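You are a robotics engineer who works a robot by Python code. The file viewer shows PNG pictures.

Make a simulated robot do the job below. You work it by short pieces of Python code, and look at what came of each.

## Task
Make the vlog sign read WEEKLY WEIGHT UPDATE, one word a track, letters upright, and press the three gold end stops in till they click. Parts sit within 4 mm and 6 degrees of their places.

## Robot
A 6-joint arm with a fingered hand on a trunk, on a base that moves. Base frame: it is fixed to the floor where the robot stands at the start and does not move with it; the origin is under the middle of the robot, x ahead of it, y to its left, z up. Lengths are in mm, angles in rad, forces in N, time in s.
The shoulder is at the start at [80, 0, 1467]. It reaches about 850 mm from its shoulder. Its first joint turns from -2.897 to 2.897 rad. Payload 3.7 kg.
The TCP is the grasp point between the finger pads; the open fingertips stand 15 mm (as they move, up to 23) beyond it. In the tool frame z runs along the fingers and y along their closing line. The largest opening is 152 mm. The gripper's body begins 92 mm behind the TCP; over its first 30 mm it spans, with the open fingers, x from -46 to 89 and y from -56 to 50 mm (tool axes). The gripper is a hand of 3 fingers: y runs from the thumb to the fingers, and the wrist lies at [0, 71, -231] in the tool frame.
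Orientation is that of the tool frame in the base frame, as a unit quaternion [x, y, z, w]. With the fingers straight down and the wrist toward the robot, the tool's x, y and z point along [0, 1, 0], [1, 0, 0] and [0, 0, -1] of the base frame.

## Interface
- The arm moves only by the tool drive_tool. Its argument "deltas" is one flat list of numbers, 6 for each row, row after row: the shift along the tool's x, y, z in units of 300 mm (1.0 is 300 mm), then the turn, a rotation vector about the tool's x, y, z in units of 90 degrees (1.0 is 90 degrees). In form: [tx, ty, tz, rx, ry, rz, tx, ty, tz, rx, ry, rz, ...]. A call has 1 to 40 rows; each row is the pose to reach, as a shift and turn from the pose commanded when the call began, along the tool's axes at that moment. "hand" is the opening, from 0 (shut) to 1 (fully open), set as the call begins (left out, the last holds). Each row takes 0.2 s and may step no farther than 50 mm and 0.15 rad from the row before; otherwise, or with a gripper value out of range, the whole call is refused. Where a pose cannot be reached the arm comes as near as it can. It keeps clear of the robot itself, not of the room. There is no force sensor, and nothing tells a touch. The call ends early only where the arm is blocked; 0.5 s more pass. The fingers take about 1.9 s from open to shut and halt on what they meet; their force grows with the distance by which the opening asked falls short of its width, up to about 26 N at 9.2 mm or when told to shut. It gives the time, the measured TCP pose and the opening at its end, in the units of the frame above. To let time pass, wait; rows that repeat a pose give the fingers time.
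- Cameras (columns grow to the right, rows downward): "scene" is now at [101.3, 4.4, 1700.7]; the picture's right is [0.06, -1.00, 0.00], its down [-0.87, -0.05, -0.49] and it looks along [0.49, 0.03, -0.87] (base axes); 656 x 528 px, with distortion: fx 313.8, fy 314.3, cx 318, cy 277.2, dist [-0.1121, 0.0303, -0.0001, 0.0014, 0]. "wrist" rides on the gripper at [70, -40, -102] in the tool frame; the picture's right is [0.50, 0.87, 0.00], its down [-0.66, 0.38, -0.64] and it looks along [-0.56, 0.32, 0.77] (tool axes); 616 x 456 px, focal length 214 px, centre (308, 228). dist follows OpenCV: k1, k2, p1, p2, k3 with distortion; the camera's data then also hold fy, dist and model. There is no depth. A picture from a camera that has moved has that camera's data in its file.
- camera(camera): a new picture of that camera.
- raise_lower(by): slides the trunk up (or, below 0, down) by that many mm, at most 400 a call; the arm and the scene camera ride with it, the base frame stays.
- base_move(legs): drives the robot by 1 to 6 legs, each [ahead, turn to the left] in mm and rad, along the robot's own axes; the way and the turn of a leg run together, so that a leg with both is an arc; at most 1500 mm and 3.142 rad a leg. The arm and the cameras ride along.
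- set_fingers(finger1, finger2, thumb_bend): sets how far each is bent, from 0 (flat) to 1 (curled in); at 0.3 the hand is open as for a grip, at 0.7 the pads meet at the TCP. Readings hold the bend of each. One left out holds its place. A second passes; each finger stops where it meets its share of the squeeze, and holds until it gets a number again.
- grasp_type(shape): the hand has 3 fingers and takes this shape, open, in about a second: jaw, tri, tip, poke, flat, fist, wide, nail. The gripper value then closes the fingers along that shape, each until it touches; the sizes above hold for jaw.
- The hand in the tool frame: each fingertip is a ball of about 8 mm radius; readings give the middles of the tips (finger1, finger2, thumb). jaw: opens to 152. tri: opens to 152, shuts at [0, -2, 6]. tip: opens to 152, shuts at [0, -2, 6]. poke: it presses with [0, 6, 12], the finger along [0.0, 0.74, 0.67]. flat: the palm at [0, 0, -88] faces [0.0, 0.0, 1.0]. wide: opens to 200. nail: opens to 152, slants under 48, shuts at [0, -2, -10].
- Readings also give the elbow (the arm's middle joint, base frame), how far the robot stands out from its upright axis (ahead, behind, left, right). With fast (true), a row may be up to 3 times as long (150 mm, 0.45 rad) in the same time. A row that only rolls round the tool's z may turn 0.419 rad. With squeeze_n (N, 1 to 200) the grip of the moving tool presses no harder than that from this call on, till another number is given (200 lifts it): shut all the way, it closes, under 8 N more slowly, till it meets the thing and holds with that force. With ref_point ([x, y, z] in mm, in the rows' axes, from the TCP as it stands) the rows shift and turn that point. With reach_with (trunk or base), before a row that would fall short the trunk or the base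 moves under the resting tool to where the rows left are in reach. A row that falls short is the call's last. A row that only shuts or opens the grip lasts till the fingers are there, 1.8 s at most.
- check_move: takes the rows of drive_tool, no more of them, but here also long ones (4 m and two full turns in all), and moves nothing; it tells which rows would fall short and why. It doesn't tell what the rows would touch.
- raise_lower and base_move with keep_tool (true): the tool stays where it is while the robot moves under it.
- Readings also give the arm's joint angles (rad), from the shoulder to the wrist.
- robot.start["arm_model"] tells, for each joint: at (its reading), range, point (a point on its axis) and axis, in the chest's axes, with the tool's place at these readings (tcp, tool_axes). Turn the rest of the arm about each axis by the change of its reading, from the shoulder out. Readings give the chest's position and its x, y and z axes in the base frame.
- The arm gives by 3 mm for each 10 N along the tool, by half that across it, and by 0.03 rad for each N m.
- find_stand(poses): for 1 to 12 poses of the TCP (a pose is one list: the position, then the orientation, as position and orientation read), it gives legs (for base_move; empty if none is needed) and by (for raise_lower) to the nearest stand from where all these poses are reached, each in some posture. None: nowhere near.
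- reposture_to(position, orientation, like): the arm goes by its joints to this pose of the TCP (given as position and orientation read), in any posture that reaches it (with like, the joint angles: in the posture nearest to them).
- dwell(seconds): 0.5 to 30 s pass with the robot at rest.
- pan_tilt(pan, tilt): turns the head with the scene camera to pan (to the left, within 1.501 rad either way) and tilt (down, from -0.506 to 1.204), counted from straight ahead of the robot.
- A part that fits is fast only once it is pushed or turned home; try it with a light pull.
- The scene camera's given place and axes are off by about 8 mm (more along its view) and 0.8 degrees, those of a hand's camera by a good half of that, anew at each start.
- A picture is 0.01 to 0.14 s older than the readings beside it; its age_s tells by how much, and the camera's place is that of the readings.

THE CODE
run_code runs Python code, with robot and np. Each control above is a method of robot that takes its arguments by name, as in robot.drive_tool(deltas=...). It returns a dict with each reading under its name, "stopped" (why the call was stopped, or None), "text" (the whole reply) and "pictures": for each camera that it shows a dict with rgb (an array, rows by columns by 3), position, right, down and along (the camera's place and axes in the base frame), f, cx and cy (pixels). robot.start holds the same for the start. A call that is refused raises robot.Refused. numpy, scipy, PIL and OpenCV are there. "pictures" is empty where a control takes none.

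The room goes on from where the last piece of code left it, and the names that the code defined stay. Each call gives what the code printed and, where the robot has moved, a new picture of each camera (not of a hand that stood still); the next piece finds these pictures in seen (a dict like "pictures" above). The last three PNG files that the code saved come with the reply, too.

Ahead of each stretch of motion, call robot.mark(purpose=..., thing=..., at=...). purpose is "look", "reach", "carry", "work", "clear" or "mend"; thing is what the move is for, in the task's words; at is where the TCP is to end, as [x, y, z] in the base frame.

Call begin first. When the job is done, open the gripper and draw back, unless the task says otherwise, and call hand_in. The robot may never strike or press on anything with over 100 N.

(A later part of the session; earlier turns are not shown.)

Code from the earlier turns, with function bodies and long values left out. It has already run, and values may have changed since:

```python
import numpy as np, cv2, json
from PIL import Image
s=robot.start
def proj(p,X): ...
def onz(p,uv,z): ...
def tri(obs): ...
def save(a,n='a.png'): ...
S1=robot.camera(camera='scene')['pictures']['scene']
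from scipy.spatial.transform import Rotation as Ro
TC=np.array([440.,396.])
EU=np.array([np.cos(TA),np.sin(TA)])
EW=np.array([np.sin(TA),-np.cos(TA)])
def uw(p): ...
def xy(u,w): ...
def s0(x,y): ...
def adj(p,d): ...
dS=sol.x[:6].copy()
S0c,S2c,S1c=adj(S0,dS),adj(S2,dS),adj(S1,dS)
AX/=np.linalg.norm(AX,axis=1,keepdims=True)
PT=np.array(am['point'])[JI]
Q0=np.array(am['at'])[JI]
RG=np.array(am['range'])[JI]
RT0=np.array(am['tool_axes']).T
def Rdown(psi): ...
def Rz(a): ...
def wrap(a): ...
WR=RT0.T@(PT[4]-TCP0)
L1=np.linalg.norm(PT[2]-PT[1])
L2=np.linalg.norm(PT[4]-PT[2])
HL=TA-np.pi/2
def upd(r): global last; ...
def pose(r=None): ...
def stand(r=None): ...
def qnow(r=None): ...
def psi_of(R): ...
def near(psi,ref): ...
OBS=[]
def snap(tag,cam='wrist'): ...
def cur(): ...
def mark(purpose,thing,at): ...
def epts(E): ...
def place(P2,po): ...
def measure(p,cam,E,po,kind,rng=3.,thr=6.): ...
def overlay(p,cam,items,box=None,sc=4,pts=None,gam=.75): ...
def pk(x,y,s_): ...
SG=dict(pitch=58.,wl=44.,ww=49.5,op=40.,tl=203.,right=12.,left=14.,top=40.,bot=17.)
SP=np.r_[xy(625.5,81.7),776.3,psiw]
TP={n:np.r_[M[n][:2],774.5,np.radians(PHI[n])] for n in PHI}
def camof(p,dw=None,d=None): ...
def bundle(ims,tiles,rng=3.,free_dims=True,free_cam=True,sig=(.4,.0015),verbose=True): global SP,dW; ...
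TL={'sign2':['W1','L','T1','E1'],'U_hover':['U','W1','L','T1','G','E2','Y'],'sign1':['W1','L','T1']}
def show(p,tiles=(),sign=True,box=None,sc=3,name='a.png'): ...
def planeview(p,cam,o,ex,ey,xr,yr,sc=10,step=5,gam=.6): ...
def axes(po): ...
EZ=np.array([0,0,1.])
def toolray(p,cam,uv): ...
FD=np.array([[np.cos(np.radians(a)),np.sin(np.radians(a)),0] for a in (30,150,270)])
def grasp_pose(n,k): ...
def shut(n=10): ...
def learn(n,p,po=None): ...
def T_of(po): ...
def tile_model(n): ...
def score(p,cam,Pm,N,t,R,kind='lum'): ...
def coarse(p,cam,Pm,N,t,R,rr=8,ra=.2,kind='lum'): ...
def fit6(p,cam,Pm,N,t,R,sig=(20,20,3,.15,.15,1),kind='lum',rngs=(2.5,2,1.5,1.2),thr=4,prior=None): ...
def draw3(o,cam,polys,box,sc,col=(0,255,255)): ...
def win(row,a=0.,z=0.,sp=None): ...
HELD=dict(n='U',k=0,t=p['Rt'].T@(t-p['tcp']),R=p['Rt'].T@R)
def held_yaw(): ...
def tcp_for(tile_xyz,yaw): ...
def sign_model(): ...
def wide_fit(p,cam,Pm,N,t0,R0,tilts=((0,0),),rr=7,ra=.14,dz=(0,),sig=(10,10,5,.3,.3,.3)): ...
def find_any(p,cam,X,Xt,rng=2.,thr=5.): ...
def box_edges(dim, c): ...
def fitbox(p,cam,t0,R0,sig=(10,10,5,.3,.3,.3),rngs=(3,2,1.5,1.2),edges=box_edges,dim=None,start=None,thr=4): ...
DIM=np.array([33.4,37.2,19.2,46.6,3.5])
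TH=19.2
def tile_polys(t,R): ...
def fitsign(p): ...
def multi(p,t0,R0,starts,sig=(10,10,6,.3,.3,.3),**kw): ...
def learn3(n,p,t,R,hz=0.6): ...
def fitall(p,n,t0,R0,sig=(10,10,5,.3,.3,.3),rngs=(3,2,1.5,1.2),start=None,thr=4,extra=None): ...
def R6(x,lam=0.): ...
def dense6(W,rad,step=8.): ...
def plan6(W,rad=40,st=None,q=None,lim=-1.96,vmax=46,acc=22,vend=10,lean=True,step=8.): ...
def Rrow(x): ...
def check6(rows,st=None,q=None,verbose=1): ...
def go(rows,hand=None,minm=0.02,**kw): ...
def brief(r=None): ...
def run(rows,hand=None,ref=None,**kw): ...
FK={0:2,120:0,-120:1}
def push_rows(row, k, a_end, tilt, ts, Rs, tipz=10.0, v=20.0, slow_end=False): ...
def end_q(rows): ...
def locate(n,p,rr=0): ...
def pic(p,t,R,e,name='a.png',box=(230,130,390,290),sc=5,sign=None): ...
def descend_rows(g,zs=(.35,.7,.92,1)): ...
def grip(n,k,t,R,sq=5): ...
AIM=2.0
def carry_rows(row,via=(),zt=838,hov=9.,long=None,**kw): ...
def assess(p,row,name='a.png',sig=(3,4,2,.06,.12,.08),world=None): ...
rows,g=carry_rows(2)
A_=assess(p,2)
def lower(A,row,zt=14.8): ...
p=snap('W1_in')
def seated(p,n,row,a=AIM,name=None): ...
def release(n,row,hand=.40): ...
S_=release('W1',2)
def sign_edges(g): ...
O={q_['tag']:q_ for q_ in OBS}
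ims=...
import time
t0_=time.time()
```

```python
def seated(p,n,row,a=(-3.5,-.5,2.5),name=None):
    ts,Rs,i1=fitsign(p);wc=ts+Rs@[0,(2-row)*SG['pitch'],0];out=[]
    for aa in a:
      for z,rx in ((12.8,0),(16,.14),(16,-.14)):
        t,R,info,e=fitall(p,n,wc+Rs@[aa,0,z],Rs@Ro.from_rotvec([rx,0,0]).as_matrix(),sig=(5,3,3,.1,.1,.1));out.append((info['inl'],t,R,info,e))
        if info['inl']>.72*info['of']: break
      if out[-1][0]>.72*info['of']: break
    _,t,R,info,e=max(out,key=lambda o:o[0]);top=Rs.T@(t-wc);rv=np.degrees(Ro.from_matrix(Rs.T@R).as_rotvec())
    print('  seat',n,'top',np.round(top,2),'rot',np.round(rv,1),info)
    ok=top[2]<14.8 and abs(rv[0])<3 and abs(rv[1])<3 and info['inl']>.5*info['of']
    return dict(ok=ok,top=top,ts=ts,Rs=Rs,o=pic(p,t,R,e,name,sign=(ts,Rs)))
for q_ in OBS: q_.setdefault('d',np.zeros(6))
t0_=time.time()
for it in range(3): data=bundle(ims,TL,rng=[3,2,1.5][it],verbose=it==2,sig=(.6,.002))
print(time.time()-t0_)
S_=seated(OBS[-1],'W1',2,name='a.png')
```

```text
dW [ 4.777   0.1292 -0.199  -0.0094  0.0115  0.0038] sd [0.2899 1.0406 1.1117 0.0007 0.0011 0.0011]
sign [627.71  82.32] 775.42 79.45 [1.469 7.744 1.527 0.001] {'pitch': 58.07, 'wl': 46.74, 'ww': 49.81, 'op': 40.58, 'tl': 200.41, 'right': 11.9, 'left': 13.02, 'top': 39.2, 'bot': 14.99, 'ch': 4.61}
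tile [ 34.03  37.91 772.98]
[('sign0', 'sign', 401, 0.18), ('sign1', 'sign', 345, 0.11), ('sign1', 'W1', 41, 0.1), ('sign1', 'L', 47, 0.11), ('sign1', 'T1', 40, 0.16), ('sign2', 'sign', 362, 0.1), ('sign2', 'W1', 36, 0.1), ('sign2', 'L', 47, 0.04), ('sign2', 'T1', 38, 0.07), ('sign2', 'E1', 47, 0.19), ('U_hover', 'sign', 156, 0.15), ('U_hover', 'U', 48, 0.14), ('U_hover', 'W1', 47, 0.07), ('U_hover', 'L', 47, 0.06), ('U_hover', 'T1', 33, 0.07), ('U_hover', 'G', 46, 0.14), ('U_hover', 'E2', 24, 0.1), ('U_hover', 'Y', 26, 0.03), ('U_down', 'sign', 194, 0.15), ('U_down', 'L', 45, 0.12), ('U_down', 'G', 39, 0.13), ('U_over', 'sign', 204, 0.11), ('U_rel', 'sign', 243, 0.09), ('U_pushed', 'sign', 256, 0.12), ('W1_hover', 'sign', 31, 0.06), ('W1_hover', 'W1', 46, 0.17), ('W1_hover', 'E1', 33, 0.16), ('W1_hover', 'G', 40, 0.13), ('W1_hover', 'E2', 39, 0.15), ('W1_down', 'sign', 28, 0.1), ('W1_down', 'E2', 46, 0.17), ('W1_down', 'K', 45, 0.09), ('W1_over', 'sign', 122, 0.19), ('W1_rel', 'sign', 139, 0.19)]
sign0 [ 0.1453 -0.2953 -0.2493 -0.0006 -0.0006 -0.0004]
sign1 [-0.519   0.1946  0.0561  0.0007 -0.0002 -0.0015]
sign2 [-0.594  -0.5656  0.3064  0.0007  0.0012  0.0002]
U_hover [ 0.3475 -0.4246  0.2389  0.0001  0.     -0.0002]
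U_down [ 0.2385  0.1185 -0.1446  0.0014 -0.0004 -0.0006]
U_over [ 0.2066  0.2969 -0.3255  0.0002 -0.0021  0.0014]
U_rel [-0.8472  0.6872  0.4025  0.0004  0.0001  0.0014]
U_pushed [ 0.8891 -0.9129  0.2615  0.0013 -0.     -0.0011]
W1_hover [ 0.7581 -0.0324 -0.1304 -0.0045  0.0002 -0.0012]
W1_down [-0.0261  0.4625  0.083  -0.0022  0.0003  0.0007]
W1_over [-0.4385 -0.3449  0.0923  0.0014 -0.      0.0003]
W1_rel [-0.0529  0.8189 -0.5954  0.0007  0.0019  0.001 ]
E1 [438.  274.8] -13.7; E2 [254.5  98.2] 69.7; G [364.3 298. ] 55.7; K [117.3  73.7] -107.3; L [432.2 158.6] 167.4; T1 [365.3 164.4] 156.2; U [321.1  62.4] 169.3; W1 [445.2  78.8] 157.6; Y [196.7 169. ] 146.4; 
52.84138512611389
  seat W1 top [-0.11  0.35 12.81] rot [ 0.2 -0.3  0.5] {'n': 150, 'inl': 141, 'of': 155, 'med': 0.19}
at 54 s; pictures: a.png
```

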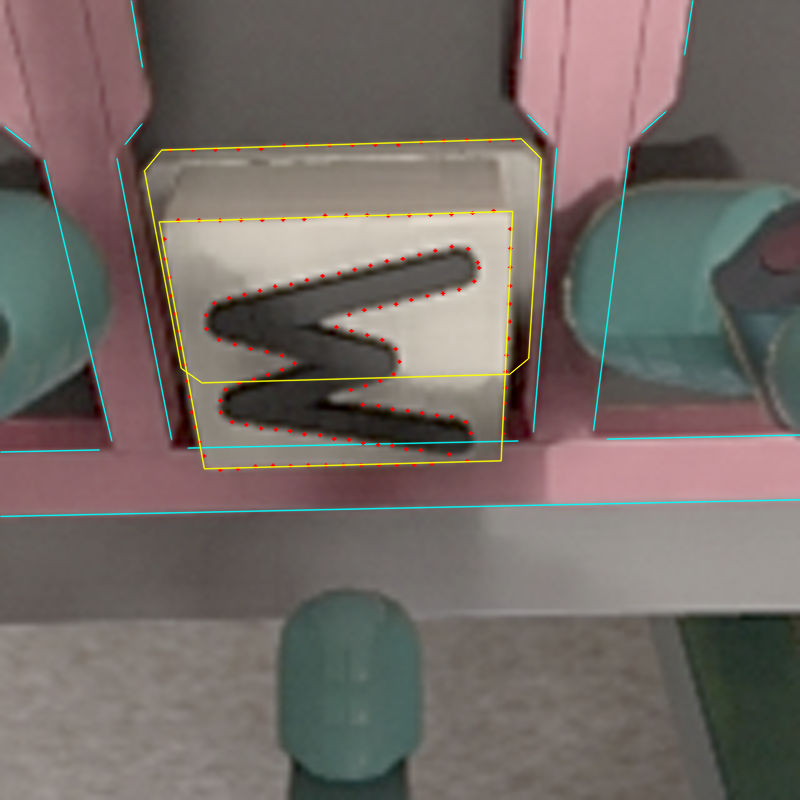

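```python
d_=(SG['wl']-44.4);SP[:2]+=d_/2*np.array([np.cos(SP[3]),np.sin(SP[3])]);SG['wl']=44.4;SG['tl']+=d_;SG['ch']-=d_
S3=snap('sc_L1','scene');S3c=adj(S3,dS)
save(np.array(Image.fromarray(S3['rgb'][170:430,240:500]).resize((1560,1560),Image.LANCZOS)))
p=O['sign2'];save(np.array(Image.fromarray(p['rgb'][270:420,150:430]).resize((1400,750),Image.LANCZOS)),'b.png')
```

```text
at 54 s; pictures: a.png, b.png
```

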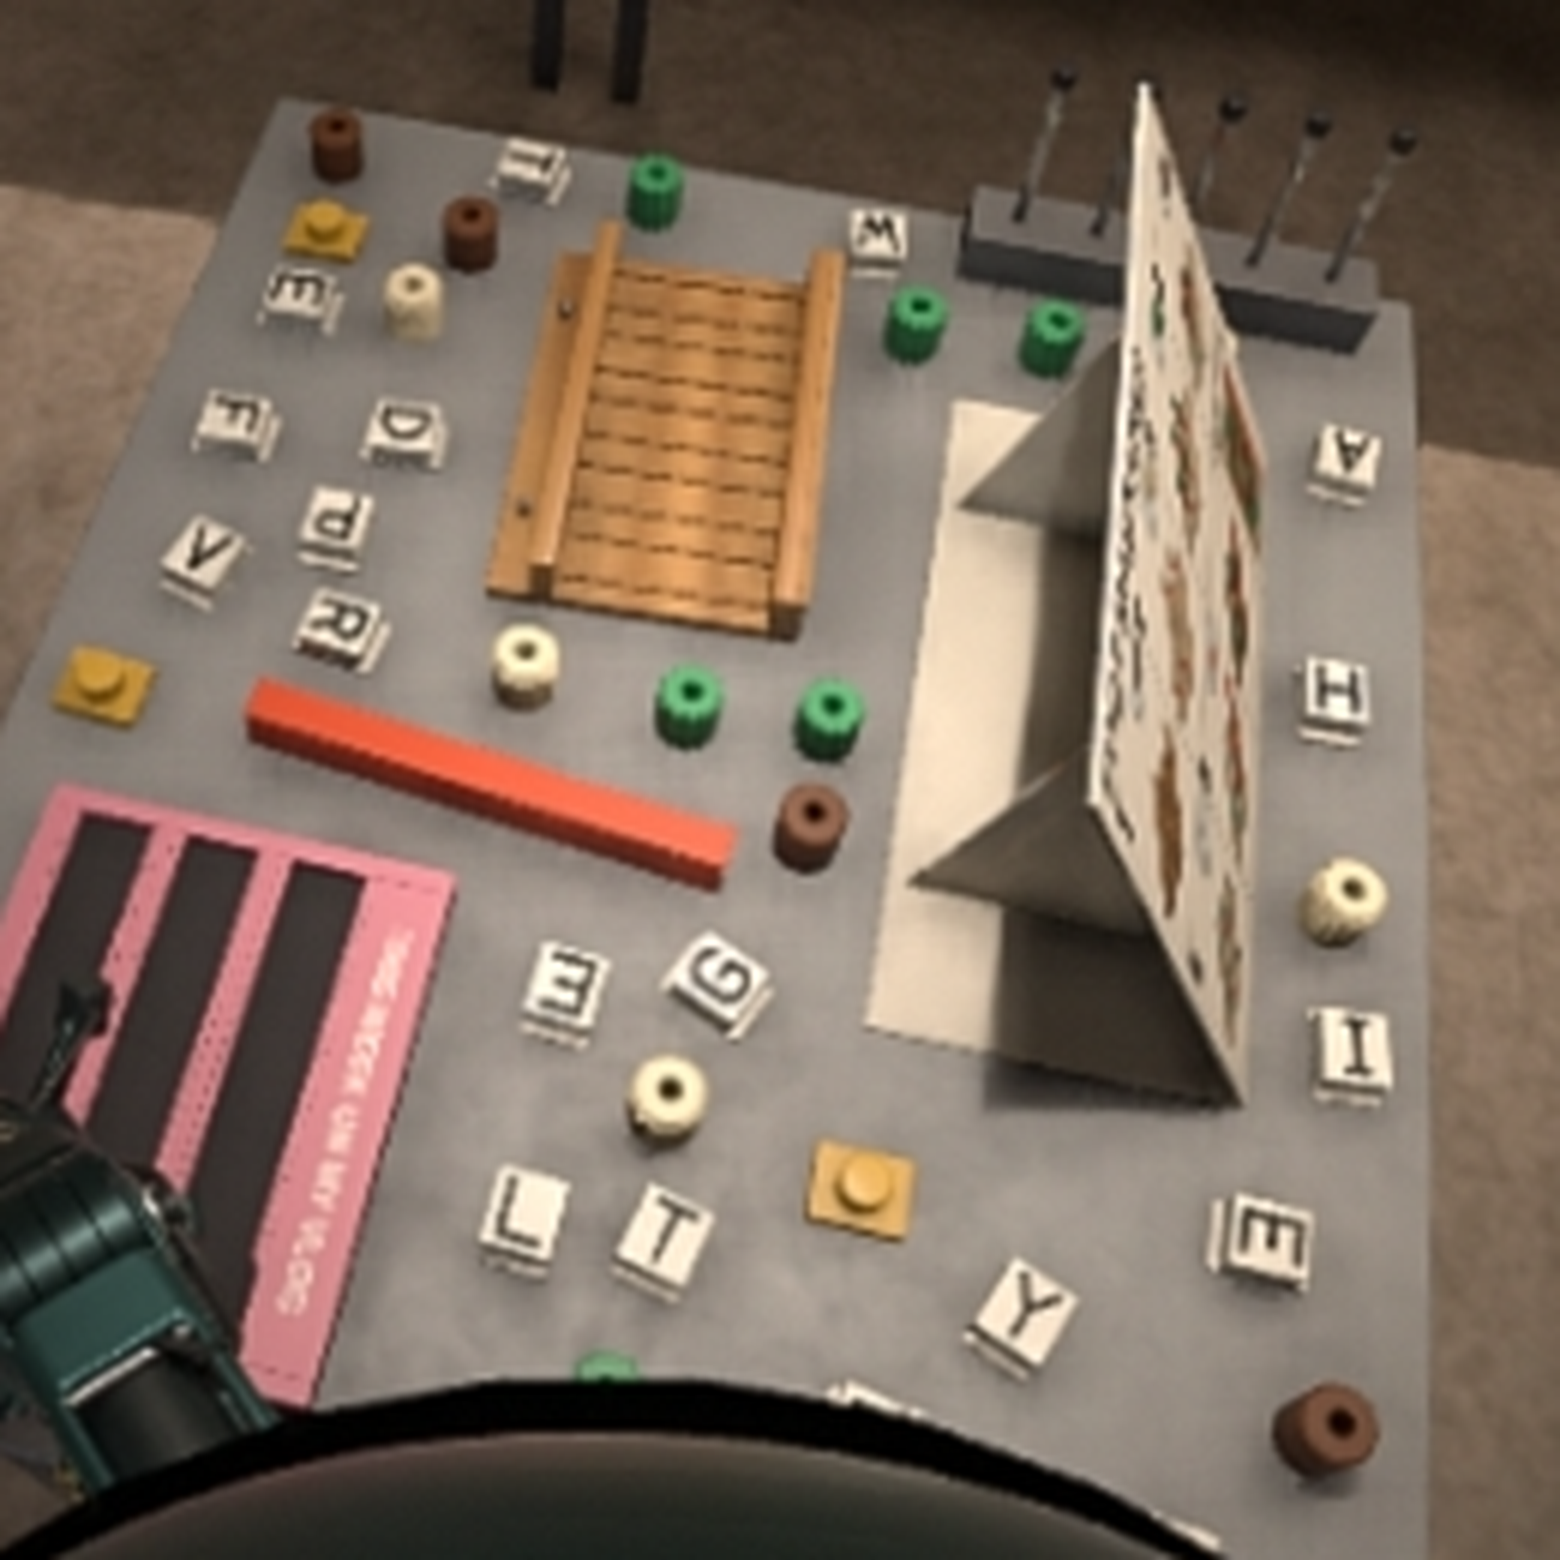

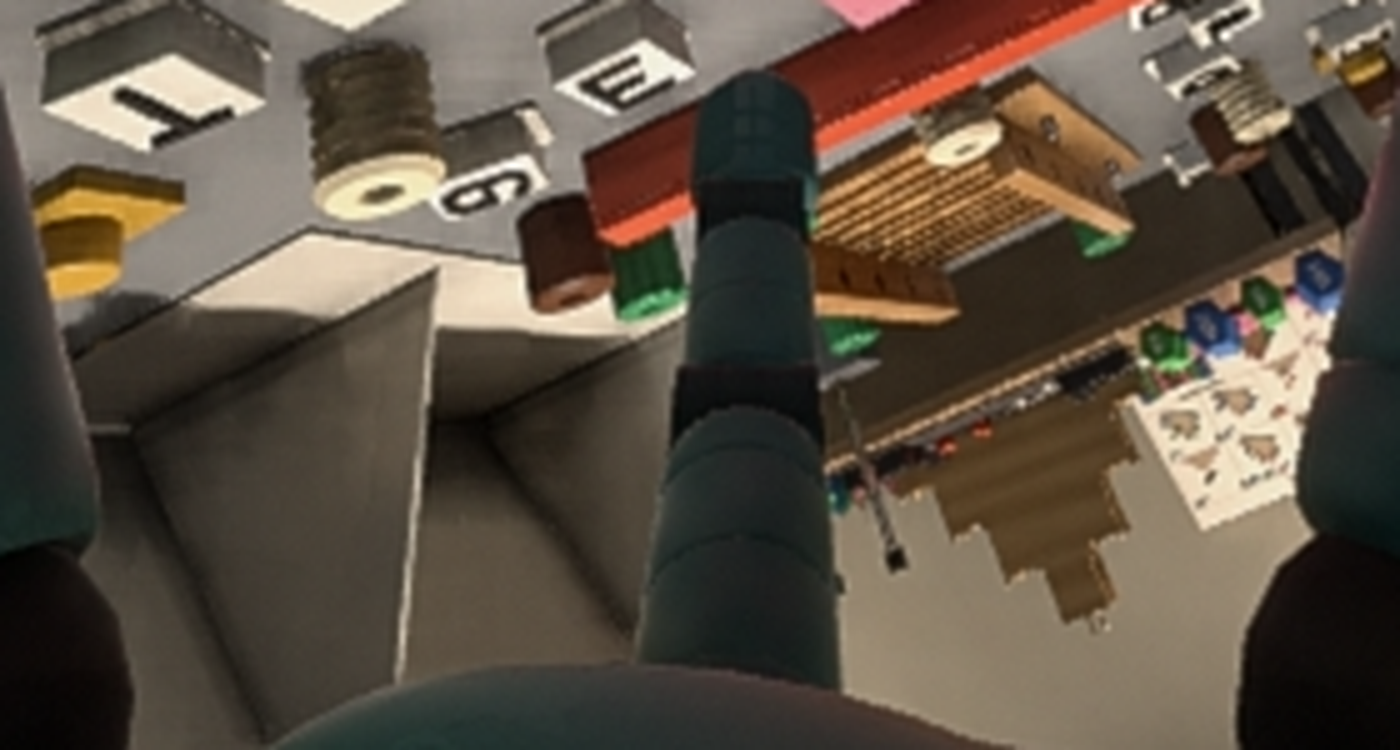

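```python
def s3(x,y): return (240+(x+.5)/6-.5,170+(y+.5)/6-.5)
def g2(x,y): return (150+(x+.5)/5-.5,270+(y+.5)/5-.5)
c2=camof(O['sign2'])
for nm,obs in dict(wallA0=[(S3c,s3(543,563)),(c2,g2(1008,177))],wallA1=[(S3c,s3(610,222)),(c2,g2(1122,226)),(S0c,s0(1348,420))],wallB1=[(S3c,s3(826,251)),(c2,g2(945,318))],
   bar0=[(S3c,s3(727,857)),(c2,g2(600,235))],bar1=[(S3c,s3(247,708)),(S0c,s0(838,212))],rod=[(S3c,s3(1063,78)),(S0c,s0(1545,673)),(c2,g2(896,557))],rod5=[(S3c,s3(1403,141)),(S0c,s0(1556,1010))],
   rack=[(S3c,s3(962,236)),(S0c,s0(1420,712))],brace=[(S3c,s3(908,880)),(c2,g2(437,268))],cardL=[(S3c,s3(1093,802)),(S0c,s0(606,402))],cardR=[(S3c,s3(1143,85)),(S0c,s0(1403,560))],footL=[(S3c,s3(1241,1103)),(S0c,s0(555,843))]).items():
    X,rr=tri(obs);print(nm,np.round(uw(X)),round(X[2]),np.abs(rr).max())
for nm,uv,z in [('footR',None,0),('frame0',s3(488,590),760),('frame1',s3(562,255),760),('frame2',s3(797,635),755),('plate',s3(866,1025),755),('gA',s3(919,303),791),('gB',s3(1057,320),791),('gC',s3(690,692),791),('gD',s3(833,704),791),('brD',s3(815,811),791),('cr1',s3(1353,888),791),('cr2',s3(671,1089),791),('br1',s3(1342,1421),791),
    ('E3',s3(1270,1236),773),('I',s3(1356,1045),773),('H',s3(1338,688),773),('A',s3(1349,454),773),('P',s3(337,515),773),('D',s3(403,423),773),('G',s3(718,974),773),('Y',s3(1030,1308),773),('L',s3(526,1208),773),('W2',s3(880,231),773),('T2',s3(530,160),773),('E4',s3(301,291),773)]:
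    X=onz(S3c,uv,z)[0] if uv else onz(S0c,s0(1222,990),755)[0];print(nm,np.round(uw(X)),np.round(uw(TP[nm])) if nm in TP else '',end='; ')
```

```text
wallA0 [504. 504.] 797 0.1
wallA1 [523. 769.] 797 0.9
wallB1 [384. 777.] 799 0.7
bar0 [372. 357.] 786 0.6
bar1 [637. 378.] 791 0.3
rod [271. 844.] 912 0.6
rod5 [ 71. 846.] 912 0.4
rack [304. 824.] 789 0.2
brace [276. 382.] 757 0.2
cardL [245. 299.] 1018 0.3
cardR [249. 717.] 1019 0.3
footL [ 96. 300.] 757 0.0
footR [101. 721.] ; frame0 [536. 504.] ; frame1 [553. 770.] ; frame2 [358. 521.] ; plate [286. 298.] ; gA [324. 757.] ; gB [239. 766.] ; gC [410. 447.] ; gD [334. 458.] ; brD [334. 392.] ; cr1 [ 55. 416.] ; cr2 [377. 228.] ; br1 [ 53. 147.] ; E3 [ 84. 230.] [ 84. 229.]; I [ 45. 338.] [ 47. 337.]; H [ 57. 550.] [ 60. 548.]; A [ 51. 722.] [ 53. 722.]; P [632. 525.] [633. 522.]; D [613. 600.] [613. 597.]; G [365. 299.] [364. 298.]; Y [193. 170.] [197. 169.]; L [431. 160.] [432. 159.]; W2 [355. 831.] [357. 828.]; T2 [591. 837.] [593. 835.]; E4 [704. 687.] [707. 686.];
at 54 s; pictures: none, as the robot has not moved
```

```python
from scipy.interpolate import BSpline
def vrot(a,t):
    # rotation matrices about unit axis a by angles t (any shape)
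    K=np.array([[0,-a[2],a[1]],[a[2],0,-a[0]],[-a[1],a[0],0]]);return np.eye(3)+np.sin(t)[...,None,None]*K+(1-np.cos(t))[...,None,None]*(K@K)
_v1=PT[2]-PT[1];_v2=PT[4]-PT[2];A1=np.arctan2(np.hypot(*_v1[:2]),-_v1[2]);A2=np.arctan2(np.hypot(*_v2[:2]),-_v2[2]);AZ0=np.arctan2(*(PT[4]-PT[1])[[1,0]])
def vik(p,R,st):
    Rb=Rz(st[2]);pl=(p-np.array([st[0],st[1],st[3]]))@Rb;Rl=Rb.T@R
    Wp=pl+Rl@WR;d=Wp-PT[1];r=np.hypot(d[...,0],d[...,1]);az=np.arctan2(d[...,1],d[...,0]);D=np.hypot(r,d[...,2])
    Dc=np.minimum(D,L1+L2-.01);al=np.arctan2(r,-d[...,2]);b1=np.arccos(np.clip((L1**2+Dc**2-L2**2)/(2*L1*Dc),-1,1));b2=np.arccos(np.clip((L2**2+Dc**2-L1**2)/(2*L2*Dc),-1,1))
    q0=Q0[0]-(az-AZ0);q1=Q0[1]+(al-b1)-A1;q3=Q0[2]+(b1+b2)-(A2-A1)
    Ra=vrot(AX[0],q0-Q0[0])@vrot(AX[1],q1-Q0[1]+q3-Q0[2]);Rr=np.swapaxes(Ra,-1,-2)@Rl@RT0.T
    m=Rr@AX[5];q5=-np.arccos(np.clip(m@AX[3],-1,1));e1=np.cross(AX[3],AX[4]);e1*=np.sign(e1@AX[5]);e2=np.cross(AX[3],e1)
    d4=np.arctan2(m@e2,m@e1);f=np.swapaxes(Rr,-1,-2)@AX[3];g1=AX[3]-AX[5]*(AX[3]@AX[5]);g1/=np.linalg.norm(g1);g2_=np.cross(AX[5],g1)
    d6=-np.arctan2(f@g2_,f@g1)
    q=np.stack([wrap(q0),q1,q3,wrap(Q0[3]+d4),q5,wrap(Q0[5]+d6)],-1)
    el=PT[1]+L1*np.stack([np.sin(al-b1)*np.cos(az),np.sin(al-b1)*np.sin(az),-np.cos(al-b1)],-1)
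    o=np.array([st[0],st[1],st[3]])
    return q,D,r,el@Rb.T+o,Wp@Rb.T+o
p_,R_=pose();print(np.round(vik(p_,R_,stand())[0],3),qnow())
HS=np.array([[*(FD[i]*r_+[0,0,z]),rad] for i in range(3) for r_,z,rad in ((40,5,10),(50,-19,11),(61,-52,15),(58,-88,20))]+[[0,0,-115,54],[72,-41,-102,25],[50,-25,-135,25],[0,20,-160,50],[0,45,-195,52]])
T3=np.array([[*EU,0],[*EW,0],[0,0,1.]])
BOX=[((150,378,750),(262,645,890)),((250,378,750),(280,645,800)),((358,500,750),(555,790,799)),((60,830,750),(285,860,920)),((30,818,750),(306,880,790))]
def dists(C,rad):
    Q=(C-np.r_[TC,0])@T3.T;d=Q-[96,299,755];sl=np.array([151,0,263.]);Ls=np.linalg.norm(sl);sl/=Ls
    a=d@sl;b=d[...,1];n=d@np.array([sl[2],0,-sl[0]])
    out=np.sqrt((a-np.clip(a,0,Ls))**2+(b-np.clip(b,0,421))**2+n**2)-rad-2
    for lo,hi in BOX: out=np.minimum(out,np.linalg.norm(Q-np.clip(Q,lo,hi),axis=-1)-rad+12)
    return out.min(-1)
def vR(X):
    sh=X.shape[:-1];c,s_=np.cos(X[...,3]),np.sin(X[...,3]);z=np.zeros(sh)
    Rd=np.stack([np.stack([s_,-c,z],-1),np.stack([-c,-s_,z],-1),np.stack([z,z,z-1],-1)],-1)
    return Ro.from_rotvec(np.stack([X[...,4],X[...,5],z],-1).reshape(-1,3)).as_matrix().reshape(sh+(3,3))@Rd
assert np.allclose(vR(np.array([[0,0,0,.7,0,0]]))[0],Rdown(.7))
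def veval(X,st,held):
    R=vR(X);p=X[...,:3];q,D,r,el,Wp=vik(p,R,st);Rb=Rz(st[2]);sh=Rb@PT[1]+[st[0],st[1],st[3]]
    Ch=p[...,None,:]+np.einsum('...ij,kj->...ki',R,HS[:,:3])
    f1=np.array([.4,.6,.8,1.])[:,None];f2=np.array([.17,.34,.5,.67,.84,1.])[:,None]
    C=np.concatenate([Ch,sh+(el-sh)[...,None,:]*f1,el[...,None,:]+(Wp-el)[...,None,:]*f2],-2);rad=np.r_[HS[:,3],55,55,55,60,52,50,50,50,52,60]
    dc=dists(C,rad);Cl=(C-[st[0],st[1],0])@Rb
    col=(np.linalg.norm(Cl[...,:2]-np.clip(Cl[...,:2],[-205,-105],[-94,105]),axis=-1)-rad).min(-1)
    low=(Ch[...,[0,4,8],2]-9).min(-1)
    if held: low=np.minimum(low,p[...,2]-20*np.abs(R[...,2,2])-(36*np.hypot(X[...,4],X[...,5]))-1)
    mq=np.minimum(q-RG[:,0],RG[:,1]-q);mq[...,2]=1
    return dict(q=q,D=D,r=r,dc=dc,col=col,low=low,mq=mq.min(-1),elz=el[...,2])
def opt_path(x0,x1,st=None,held=False,nv=3,iters=28,pop=160,seed=0,zmin=804,up0=True,up1=True,dcmin=35):
    st=st or stand();x0,x1=[np.array(list(x)+[0]*(6-len(x)),float) for x in (x0,x1)];rng=np.random.default_rng(seed)
    zt=zmin+(23 if held else 17)+6
    a=x0.copy();a[2]=max(zt,x0[2]+6) if up0 else x0[2];b=x1.copy();b[2]=max(zt-4,x1[2]+10) if up1 else x1[2]
    pre=[x0]+([a] if up0 else []);post=([b] if up1 else [])+[x1];n=len(pre)+len(post)+nv
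    kn=np.r_[0,0,np.linspace(0,1,n-1),1,1];Bm=BSpline.design_matrix(np.linspace(0,1,46),kn,2).toarray()
    lin=np.array([a+(b-a)*(i+.7)/(nv+.4) for i in range(nv)]);lin[:,2]=np.maximum(lin[:,2],zt)
    e0=veval(np.array([x0,x1]),st,held);mlim=min(.06,e0['mq'].min()-.003);Dlim=max(598,e0['D'].max()+.3);dlim=min(dcmin,e0['dc'].min()-1);clim=min(25,e0['col'].min()-1)
    def cost(V,full=False):
        Cp=np.concatenate([np.tile(pre,(len(V),1,1)),V,np.tile(post,(len(V),1,1))],1);X=np.einsum('sk,pkj->psj',Bm,Cp);E=veval(X,st,held)
        dX=np.diff(X,axis=1);dp=np.linalg.norm(dX[...,:3],axis=-1)/46;dr=np.linalg.norm(dX[...,3:],axis=-1)/.135
        dq=np.abs(np.diff(E['q'],axis=1)).max(-1);T=np.maximum(np.maximum(dp,dr),dq/.28)
        far=np.minimum(np.linalg.norm(X[...,:2]-x0[:2],axis=-1),np.linalg.norm(X[...,:2]-x1[:2],axis=-1))
        need=np.minimum(zmin,np.minimum(E['low'][:,0],E['low'][:,-1])[:,None]-2+far*3.5)
        P_=lambda v:np.maximum(0,v)
        pen=P_(mlim-E['mq']).max(1)*300+P_(E['D']-Dlim).max(1)*3+P_(dlim-E['dc']).max(1)*2+P_(clim-E['col']).max(1)*1.5+P_(need-E['low']).max(1)*2+P_(70-E['r']).max(1)+(dq>1).sum(1)*100+P_(900-E['elz']).max(1)+P_(np.hypot(X[...,4],X[...,5])-.5).max(1)*100
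        d2=np.diff(Cp*[1/46,1/46,1/46,7,7,7],2,axis=1)
        c=T.sum(1)+.35*(dp+dr).sum(1)+4*np.hypot(X[...,4],X[...,5]).mean(1)+.03*(d2**2).sum((1,2))+pen
        return (c,Cp,X,E,T,pen) if full else c
    mu=lin.copy();sd=np.tile([45,45,8,.25,.12,.12],(nv,1));best=(cost(lin[None])[0],lin)
    if cost(lin[None],True)[5][0]<.01: iters=0
    for it in range(iters):
        z=rng.standard_normal((pop,nv,6))*.75+rng.standard_normal((pop,1,6))*.75;V=mu+sd*z;V[0]=best[1];c=cost(V);i=np.argsort(c)[:pop//8]
        if c[i[0]]<best[0]: best=(c[i[0]],V[i[0]])
        m2=V[i].mean(0);sd=.55*sd+.45*np.sqrt(((V[i]-mu)**2).mean(0));mu=m2
    c,Cp,X,E,T,pen=cost(best[1][None],True)
    return dict(cost=c[0],pen=pen[0],Cp=Cp[0],kn=kn,T=T[0].sum(),dc=E['dc'].min(),col=E['col'].min(),mq=E['mq'].min(),D=E['D'].max(),tilt=np.degrees(np.hypot(X[0,:,4],X[0,:,5]).max()),st=st)
def path_rows(o,acc=22,vend=7,v0=.7):
    X=BSpline(o['kn'],o['Cp'],2)(np.linspace(0,1,300));Rs=Ro.from_matrix(vR(X));q=vik(X[:,:3],Rs.as_matrix(),o['st'])[0]
    ds=np.maximum(np.maximum(np.linalg.norm(np.diff(X[:,:3],axis=0),axis=1),(Rs[:-1].inv()*Rs[1:]).magnitude()*46/.135),np.abs(np.diff(q,axis=0)).max(1)*46/.28)+1e-9
    S=np.r_[0,np.cumsum(ds)]
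    for n in range(1,300):
        v=np.minimum(46,np.minimum(acc*(np.arange(n)+v0),vend+acc*(np.arange(n)[::-1])))
        if v.sum()>=S[-1]: break
    ss=np.cumsum(v)*S[-1]/v.sum();Y=np.stack([np.interp(ss,S,X[:,j]) for j in range(6)],1)
    return np.c_[Y[:,:3],Ro.from_matrix(vR(Y)).as_rotvec()]
def desc(o): return 'T %.0f pen %.1f card %.0f col %.0f mq %.2f D %.0f tilt %.0f'%(o['T'],o['pen'],o['dc'],o['col'],o['mq'],o['D'],o['tilt'])
DOFF=6.5
def place_pose(row,k,hov=9.): return np.r_[win(row,AIM+8.5,19.2+hov),SP[3]+np.radians(k)]
def push_end(row,k,a_end=-26,tilt=np.radians(14)):
    Rs=Rz(SP[3]);tv=Rs[:,1]*tilt;x=np.r_[0,0,0,SP[3]+np.radians(k),tv[:2]];x[:3]=win(row,a_end+8,10)-R6(x)@(FD[FK[k]]*38.5+[0,0,5.8]);return x
def ends_ok(n,row,k,st):
    g=np.r_[grasp_pose(n,k),0,0];pl=np.r_[place_pose(row,k),0,0];X=np.array([g,g+[0,0,38,0,0,0],pl,pl-[0,0,14,0,0,0],push_end(row,k)]);E=veval(X,st,False)
    return E['D'].max()<601 and E['mq'].min()>.04 and E['dc'].min()>22 and E['col'].min()>20 and E['r'].min()>80,E
for n,row in (('E3',2),('I',2),('I180',2),('G',2),('H',2),('H180',2),('P',3),('D',3),('T1',2)):
    if n.endswith('180'): TP[n]=TP[n[:-3]]+[0,0,0,np.pi]
    print(n)
    for w_ in (-200,-120,-40,38):
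        line=''
        for z_ in (1470,1420,1370,1320,1270,1220):
            st=[*xy(386 if w_>-150 else 368,w_),HL+(.15 if w_<-150 else 0),z_];line+=f'  {z_}:'+''.join(c if ends_ok(n,row,k,st)[0] else '.' for k,c in ((0,'0'),(120,'+'),(-120,'-')))
        print('  ',w_,line)
```

```text
[-0.734 -0.132  1.543  0.137 -0.718  2.932] [-0.735 -0.131  1.543  0.134 -0.719  2.934]
E3
   -200   1470:...  1420:.+.  1370:..-  1320:...  1270:...  1220:...
   -120   1470:.+.  1420:...  1370:...  1320:...  1270:...  1220:...
   -40   1470:...  1420:0.-  1370:...  1320:...  1270:...  1220:...
   38   1470:0.-  1420:0..  1370:...  1320:...  1270:...  1220:...
I
   -200   1470:...  1420:...  1370:...  1320:...  1270:...  1220:...
   -120   1470:...  1420:...  1370:...  1320:...  1270:...  1220:...
   -40   1470:...  1420:...  1370:...  1320:...  1270:...  1220:...
   38   1470:...  1420:...  1370:...  1320:...  1270:...  1220:...
I180
   -200   1470:...  1420:...  1370:...  1320:...  1270:...  1220:...
   -120   1470:...  1420:...  1370:...  1320:...  1270:...  1220:...
   -40   1470:...  1420:0..  1370:0..  1320:...  1270:...  1220:...
   38   1470:0..  1420:...  1370:...  1320:...  1270:...  1220:...
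G
   -200   1470:..-  1420:.+-  1370:..-  1320:...  1270:...  1220:...
   -120   1470:.+-  1420:...  1370:...  1320:...  1270:...  1220:...
   -40   1470:.+-  1420:..-  1370:..-  1320:..-  1270:..-  1220:..-
   38   1470:...  1420:...  1370:...  1320:...  1270:...  1220:...
H
   -200   1470:...  1420:...  1370:...  1320:...  1270:...  1220:...
   -120   1470:...  1420:...  1370:...  1320:...  1270:...  1220:...
   -40   1470:...  1420:...  1370:...  1320:...  1270:...  1220:...
   38   1470:...  1420:...  1370:...  1320:...  1270:...  1220:...
H180
   -200   1470:...  1420:...  1370:...  1320:...  1270:...  1220:...
   -120   1470:...  1420:...  1370:...  1320:...  1270:...  1220:...
   -40   1470:...  1420:...  1370:...  1320:...  1270:...  1220:...
   38   1470:...  1420:...  1370:...  1320:...  1270:...  1220:...
P
   -200   1470:...  1420:...  1370:...  1320:...  1270:...  1220:...
   -120   1470:...  1420:...  1370:...  1320:...  1270:...  1220:...
   -40   1470:...  1420:...  1370:...  1320:..-  1270:..-  1220:..-
   38   1470:...  1420:...  1370:0.-  1320:0.-  1270:..-  1220:..-
D
   -200   1470:...  1420:...  1370:...  1320:...  1270:...  1220:...
   -120   1470:...  1420:...  1370:...  1320:...  1270:...  1220:...
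   -40   1470:...  1420:...  1370:...  1320:...  1270:...  1220:...
   38   1470:...  1420:...  1370:...  1320:...  1270:...  1220:...
T1
   -200   1470:0+-  1420:.+.  1370:...  1320:...  1270:...  1220:...
   -120   1470:0..  1420:0..  1370:...  1320:...  1270:...  1220:...
   -40   1470:...  1420:...  1370:...  1320:...  1270:...  1220:...
   38   1470:...  1420:...  1370:...  1320:...  1270:...  1220:...
at 54 s; pictures: none, as the robot has not moved
```

```python
def why(E):
    if E['D'].max()>601: return 'R'
    if E['mq'].min()<.04: return 'j'
    if E['dc'].min()<22: return 'c'
    if E['col'].min()<20: return 'l'
    if E['r'].min()<80: return 's'
    return '#'
def pickE(n,k,st): g=np.r_[grasp_pose(n,k),0,0];return veval(np.array([g,g+[0,0,38,0,0,0]]),st,False)
def placeE(row,k,st): pl=np.r_[place_pose(row,k),0,0];return veval(np.array([pl,pl-[0,0,14,0,0,0],push_end(row,k)]),st,False)
ZS=(1478,1440,1400,1360,1320,1280,1240,1200)
print('        ','  '.join(str(z) for z in ZS))
for w_ in (-120,-40,38):
    print('w',w_)
    for n in ('row2','row3','E3','I','I180','G','H','H180','P','D','T1'):
        line=''
        for z_ in ZS:
            st=[*xy(386,w_),HL,z_];line+='   '+''.join(why(placeE(int(n[3]),k,st) if n[:3]=='row' else pickE(n,k,st)) for k in (0,120,-120))
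        print(f'  {n:5s}',line)
```

```text
1478  1440  1400  1360  1320  1280  1240  1200
w -120
  row2     ###   ###   jjj   jjj   jjj   jjj   jjj   jjj
  row3     ###   ###   #j#   jj#   jjj   jjj   jjj   jjj
  E3       R#R   R#R   ###   j##   j#j   j#j   j#j   jjj
  I        RRR   RRR   RRc   RRc   RRc   Rcc   Rjc   jjc
  I180     RRR   RRR   RRR   #RR   ##R   ##R   c#R   c#R
  G        R##   j##   j##   j##   j##   jj#   jj#   jj#
  H        RRR   RRR   RRR   RRR   RRR   RRR   RRR   RRR
  H180     RRR   RRR   RRR   RRR   RRR   RRR   RRR   RRR
  P        RRR   RRR   RRR   RRR   RRR   RRR   RRR   RRR
  D        RRR   RRR   RRR   RRR   RRR   RRR   RRR   RRR
  T1       ###   #lj   #lj   jlj   jlj   jlj   jlj   j#j
w -40
  row2     ###   #j#   #j#   jj#   jj#   jj#   jj#   jj#
  row3     ###   #j#   #j#   #j#   jj#   jj#   jj#   jj#
  E3       RjR   #j#   jj#   jjj   jjj   jjj   jjj   jjj
  I        RRR   RRc   RRc   Rcc   jcc   jcc   jjc   jjc
  I180     RRR   #RR   #RR   ##R   c#R   c#j   c#j   cjj
  G        j##   j##   j##   j##   j##   jj#   jj#   jj#
  H        RRR   RRR   RRR   RRR   RRR   RRj   RRj   RRj
  H180     RRR   RRR   RRR   RRR   RRR   RRR   RRR   cRR
  P        RRR   RRR   RRR   RRR   RR#   #R#   #R#   #R#
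  D        RRR   RRR   RRR   RRR   RRR   RRR   RRc   RRc
  T1       #lj   llj   llj   jlj   jlj   jlj   jlj   jlj
w 38
  row2     ###   #j#   #j#   #j#   #j#   jj#   jj#   jj#
  row3     ###   #j#   #j#   #j#   #j#   jj#   jj#   jj#
  E3       ###   ###   ##j   j#j   j#j   j#j   jjj   jjj
  I        RRc   Rcc   Rcc   jcc   jcc   jcc   jjc   jjc
  I180     #RR   cRR   c#R   c#j   c#j   cjj   cjj   cjj
  G        j#l   j#l   j#l   j#l   j#l   jjl   jjl   jjj
  H        RRR   RRR   RRR   RRc   RRc   RRc   RRc   Rjc
  H180     RRR   RRR   RRR   RRR   cRR   ccR   ccR   ccR
  P        RRR   RRR   #R#   #R#   #R#   #R#   #j#   #j#
  D        RRR   RRR   RRR   RRc   RRc   Rcc   Rcc   Rcc
  T1       ls#   lsj   lsj   jjj   jjj   jjj   jjj   jjj
at 54 s; pictures: none, as the robot has not moved
```

```python
BOX[2]=((358,500,750),(528,790,799))
TP['H'][:2]=xy(58,549);TP['H180'][:2]=TP['H'][:2]
for u_,w_,h_ in ((386,38,0),(360,45,0),(350,50,-.15),(345,30,-.3)):
    print(u_,w_,h_)
    for n,k in (('H',0),('H',120),('H',-120),('H180',0),('H180',120),('H180',-120),('D',0),('D',120),('D',-120)):
        line=''
        for z_ in (1400,1380,1360,1340,1320,1300,1280,1240):
            E=pickE(n,k,[*xy(u_,w_),HL+h_,z_]);line+='  '+('%4.0f/%.2f'%(E['dc'].min(),E['mq'].min()) if E['D'].max()<602 else '    -    ')
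        if line.strip(' -'): print(f'  {n:5s}{k:5d}',line)
```

```text
386 38 0
  H     -120       -       -11/0.19   -11/0.17   -11/0.15   -26/0.13   -38/0.11   -47/0.10   -53/0.08
  H180     0       -          -          -          -        -5/0.82   -25/0.75   -42/0.68   -51/0.57
  H180   120       -          -          -          -          -          -         5/0.51   -17/0.39
  D      120       -          -          -          -          -        41/0.45    41/0.39    41/0.28
  D     -120       -          -        41/0.86    41/0.81    41/0.77    41/0.72    41/0.66    41/0.55
360 45 0
  H      120       -          -          -          -          -          -          -       -31/0.03
  H     -120    -11/0.15   -11/0.12   -11/0.11   -20/0.09   -33/0.08   -39/0.07   -47/0.06   -51/0.04
  H180     0       -          -        14/0.88    -3/0.81   -25/0.74   -44/0.67   -57/0.61   -51/0.50
  H180   120       -          -          -          -        14/0.57     5/0.51    -6/0.45   -26/0.34
  D      120       -          -          -          -          -        41/0.46    41/0.39    41/0.28
  D     -120       -          -        41/0.81    41/0.76    41/0.72    41/0.68    41/0.64    41/0.58
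350 50 -0.15
  H        0       -          -          -          -          -          -          -       -11/-0.12
  H      120       -          -          -          -          -          -       -11/0.08   -35/-0.04
  H     -120    -11/0.09   -11/0.07   -11/0.06   -23/0.04   -30/0.03   -38/0.03   -45/0.02   -50/0.00
  H180     0       -        14/0.89     7/0.82   -15/0.75   -36/0.68   -55/0.62   -60/0.56   -53/0.45
  H180   120       -          -          -        14/0.60    11/0.54     0/0.47    -9/0.42   -29/0.31
  D      120       -          -          -          -          -          -        41/0.41    41/0.29
  D     -120       -          -        41/0.78    41/0.73    41/0.68    41/0.65    41/0.61    41/0.55
345 30 -0.3
  H      120       -          -          -          -          -          -          -       -17/-0.01
  H     -120    -11/0.00   -11/-0.01   -11/-0.02   -11/-0.02   -17/-0.03   -26/-0.04   -34/-0.04   -47/-0.05
  H180     0       -          -        14/0.82    -2/0.75   -23/0.68   -40/0.62   -50/0.56   -59/0.45
  H180   120       -          -          -        14/0.66    14/0.59    14/0.53     4/0.47   -15/0.36
  D     -120       -          -          -          -        41/0.73    41/0.69    41/0.65    41/0.58
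at 54 s; pictures: none, as the robot has not moved
```

```python
def spheres(p,R,st):
    q,D,r,el,Wp=vik(p,R,st);sh=Rz(st[2])@PT[1]+[st[0],st[1],st[3]]
    C=np.vstack([p+HS[:,:3]@R.T,sh+(el-sh)*np.array([.4,.6,.8,1.])[:,None],el+(Wp-el)*np.array([.17,.34,.5,.67,.84,1.])[:,None]])
    return C,np.r_[HS[:,3],55,55,55,60,52,50,50,50,52,60],D,q
p_,R_=pose(s);C,rad,_,_=spheres(p_,R_,[.9,.6,0,1466.4])
o=cv2.resize((255*(S1['rgb'][200:500,260:470]/255.)**.6).astype(np.uint8),None,fx=4,fy=4,interpolation=cv2.INTER_CUBIC)
for c,r_ in zip(C,rad):
    d=c-S1c['position'];d/=np.linalg.norm(d);e1=np.cross(d,EZ);e1/=np.linalg.norm(e1);e2=np.cross(d,e1);th=np.linspace(0,2*np.pi,40)[:,None]
    cv2.polylines(o,[((proj(S1c,c+r_*(np.cos(th)*e1+np.sin(th)*e2))-[260,200])*4).astype(np.int32)],True,(255,255,0),1)
save(o)
for u_,w_,h_ in ((386,50,0),(365,50,0),(355,50,0),(355,42,-.1)):
    for n,k in (('H180',0),('H180',120)):
        line=''
        for z_ in (1400,1390,1380,1370,1360,1350,1340,1330):
            g=grasp_pose(n,k);C,rad,D,q=spheres(g[:3],Rdown(g[3]),[*xy(u_,w_),HL+h_,z_])
            line+='  '+('%4.0f/%3.0f/%3.0f'%(dists(C[17:],rad[17:]),dists(C[:17],rad[:17]),D) if D<604 else '      -     ')
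        print(u_,w_,h_,n,k,line)
```

```text
386 50 0 H180 0         -             -             -             -             -         21/ 14/600    10/ 14/595    -0/ 14/589
386 50 0 H180 120         -             -             -             -             -             -             -             -     
365 50 0 H180 0         -             -             -         33/ 14/603    22/ 14/597    12/ 14/591     1/ 14/586   -10/ 14/580
365 50 0 H180 120         -             -             -             -             -             -             -         53/ 14/602
355 50 0 H180 0         -             -             -         30/ 14/599    19/ 14/593     9/ 14/587    -2/ 14/582   -15/ 14/576
355 50 0 H180 120         -             -             -             -             -             -         58/ 14/601    40/ 14/596
355 42 -0.1 H180 0         -             -             -         35/ 14/602    24/ 14/596    15/ 14/590     2/ 14/585   -11/ 14/579
355 42 -0.1 H180 120         -             -             -             -             -             -         62/ 14/602    44/ 14/596
at 54 s; pictures: a.png
```

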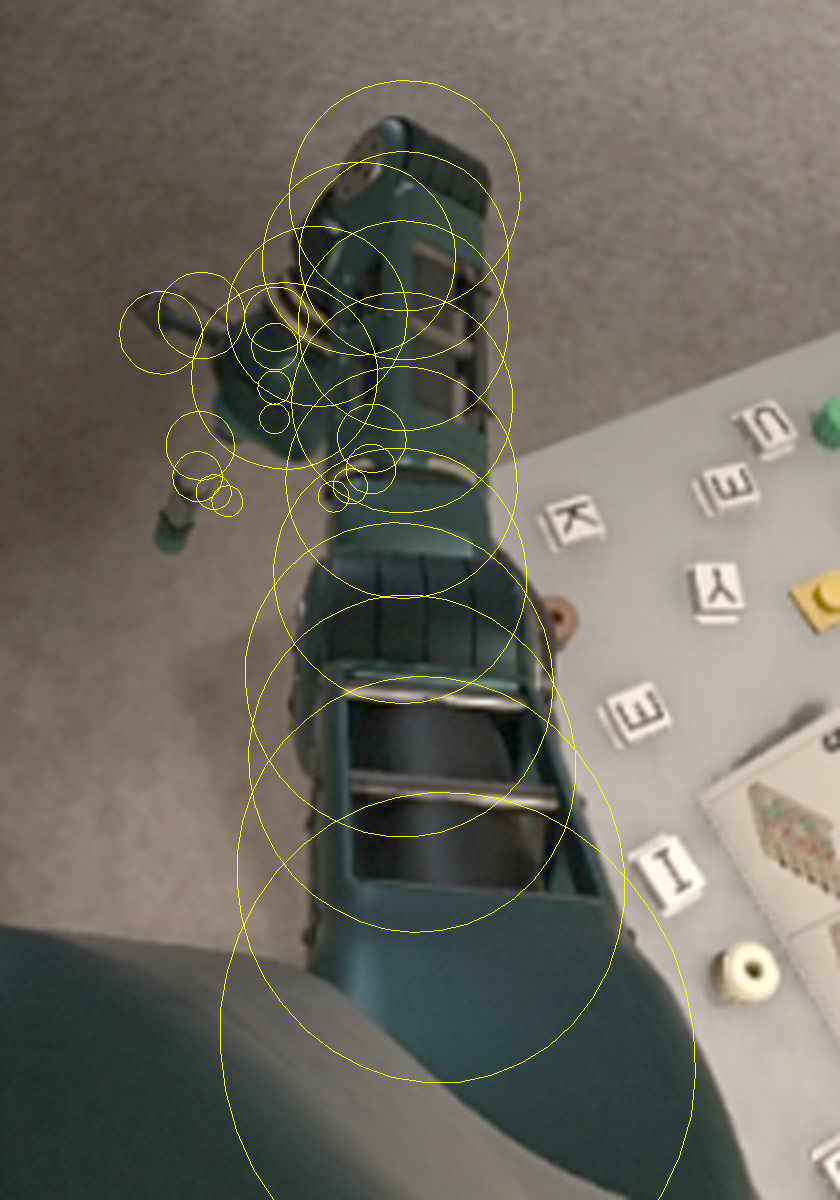

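```python
def psis(ref,psi):
    a=near(psi,ref);b=a-2*np.pi*np.sign(a-ref);return [a]+([b] if abs(b-ref)<4.8 else [])
def options(n,row,x0,st,ks=(0,120,-120),show=True,iters=28):
    res=[]
    for k in ks:
        Ep,El=pickE(n,k,st),placeE(row,k,st)
        bad=[E['D'].max()>603 or E['mq'].min()<.025 or E['dc'].min()<10 or E['col'].min()<15 for E in (Ep,El)]
        if any(bad):
            if show: print(n,k,'ends',why(Ep),why(El),np.round([Ep['D'].max(),Ep['mq'].min(),El['mq'].min()],2))
            continue
        g=grasp_pose(n,k);g[2]+=38;o1=o2=None
        q0_,q1_,q2_=[vik(np.array(x[:3]),R6(np.r_[x,0,0][:6]),st)[0] for x in (x0,g,place_pose(row,k))]
        # the turn that matches the joints' own way round
        def turn(qa,qb): return -(qb[0]-qa[0])-((qb[5]-qa[5])+.5*(qb[3]-qa[3]))
        g[3]=near(g[3],x0[3]+turn(q0_,q1_));o1=opt_path(x0,g,st,iters=iters)
        g2=g-[0,0,38,0];pl=place_pose(row,k);pl[3]=near(pl[3],g[3]+turn(q1_,q2_));o2=opt_path(g2,pl,st,held=True,iters=iters)
        if show: print(n,k,'turns',np.round(np.degrees([g[3]-x0[3],pl[3]-g[3]])),'|',desc(o1),'|',desc(o2))
        res.append((o1['cost']+o2['cost'],k,o1,o2))
    return sorted(res,key=lambda r:r[0])
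t0_=time.time()
x0=push_end(2,-120);x0[3]=near(x0[3],cur()[3])
options('E3',2,x0,stand());options('G',2,x0,stand())
L2=[*xy(367,-40),HL-.15,1440]
for n in ('E3','I180','G'):
    for k0 in (0,-120):
        print('from',k0);options(n,2,push_end(2,k0),L2)
print(time.time()-t0_)
```

```text
E3 0 ends R # [669.99   0.36   0.1 ]
E3 120 turns [240.   0.] | T 31 pen 0.0 card 31 col 91 mq 0.06 D 555 tilt 22 | T 14 pen 0.0 card 28 col 94 mq 0.15 D 583 tilt 0
E3 -120 ends R # [641.62   0.67   0.11]
G 0 ends R # [647.66   0.32   0.1 ]
G 120 turns [216.  24.] | T 28 pen 0.0 card 85 col 110 mq 0.08 D 595 tilt 14 | T 9 pen 0.0 card 84 col 139 mq 0.13 D 597 tilt 0
G -120 turns [-24.  24.] | T 7 pen 0.0 card 42 col 105 mq 0.15 D 536 tilt 14 | T 9 pen 0.0 card 39 col 93 mq 0.11 D 565 tilt 0
from 0
Traceback (most recent call last):
  File "code53", line 7, in options
    Ep,El=pickE(n,k,st),placeE(row,k,st)
          ~~~~~^^^^^^^^
  File "code50", line 9, in pickE
    def pickE(n,k,st): g=np.r_[grasp_pose(n,k),0,0];return veval(np.array([g,g+[0,0,38,0,0,0]]),st,False)
                                                           ~~~~~^^^^^^^^^^^^^^^^^^^^^^^^^^^^^^^^^^^^^^^^^
  File "code49", line 36, in veval
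    R=vR(X);p=X[...,:3];q,D,r,el,Wp=vik(p,R,st);Rb=Rz(st[2]);sh=Rb@PT[1]+[st[0],st[1],st[3]]
                                    ~~~^^^^^^^^
  File "code49", line 10, in vik
    Dc=np.minimum(D,L1+L2-.01);al=np.arctan2(r,-d[...,2]);b1=np.arccos(np.clip((L1**2+Dc**2-L2**2)/(2*L1*Dc),-1,1));b2=np.arccos(np.clip((L2**2+Dc**2-L1**2)/(2*L2*Dc),-1,1))
ValueError: operands could not be broadcast together with shapes (2,) (4,)
at 54 s; pictures: none, as the robot has not moved
```

```python
L2=np.linalg.norm(PT[4]-PT[2]);ST2=[*xy(367,-40),HL-.15,1440]
t0_=time.time()
for n in ('E3','I180','G'):
    for k0 in (0,-120):
        print('from',k0);options(n,2,push_end(2,k0),ST2)
print(time.time()-t0_)
```

```text
from 0
E3 0 turns [-0.  0.] | T 13 pen 0.0 card 32 col 31 mq 0.08 D 544 tilt 20 | T 15 pen 0.0 card 28 col 26 mq 0.06 D 573 tilt 20
E3 120 ends j j [505.87   0.    -0.02]
E3 -120 turns [-120.  360.] | T 17 pen 0.0 card 31 col 26 mq 0.08 D 539 tilt 14 | T 48 pen 0.0 card 28 col 32 mq 0.07 D 567 tilt 24
from -120
E3 0 turns [-240.    0.] | T 31 pen 0.0 card 31 col 27 mq 0.09 D 544 tilt 14 | T 15 pen 0.0 card 28 col 26 mq 0.06 D 573 tilt 20
E3 120 ends j j [505.87   0.    -0.02]
E3 -120 turns [-360.  360.] | T 48 pen 0.0 card 32 col 36 mq 0.06 D 539 tilt 24 | T 48 pen 0.0 card 28 col 32 mq 0.07 D 567 tilt 24
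from 0
I180 0 turns [ 97. -97.] | T 18 pen 0.0 card 36 col 25 mq 0.07 D 550 tilt 22 | T 19 pen 5.8 card 22 col 26 mq 0.06 D 578 tilt 23
I180 120 ends R j [612.96   0.65  -0.02]
I180 -120 ends R # [662.81   0.31   0.58]
from -120
I180 0 turns [-143.  -97.] | T 23 pen 0.4 card 35 col 26 mq 0.23 D 550 tilt 17 | T 19 pen 5.8 card 22 col 26 mq 0.06 D 578 tilt 23
I180 120 ends R j [612.96   0.65  -0.02]
I180 -120 ends R # [662.81   0.31   0.58]
from 0
G 0 ends j # [539.77  -0.11   0.3 ]
G 120 ends # j [506.94   0.36  -0.02]
G -120 turns [-144.  384.] | T 19 pen 0.0 card 42 col 41 mq 0.30 D 495 tilt 14 | T 50 pen 0.0 card 39 col 44 mq 0.06 D 479 tilt 21
from -120
G 0 ends j # [539.77  -0.11   0.3 ]
G 120 ends # j [506.94   0.36  -0.02]
G -120 turns [-384.  384.] | T 50 pen 0.0 card 38 col 53 mq 0.07 D 474 tilt 21 | T 50 pen 0.0 card 39 col 44 mq 0.06 D 479 tilt 21
89.89049196243286
at 54 s; pictures: none, as the robot has not moved
```

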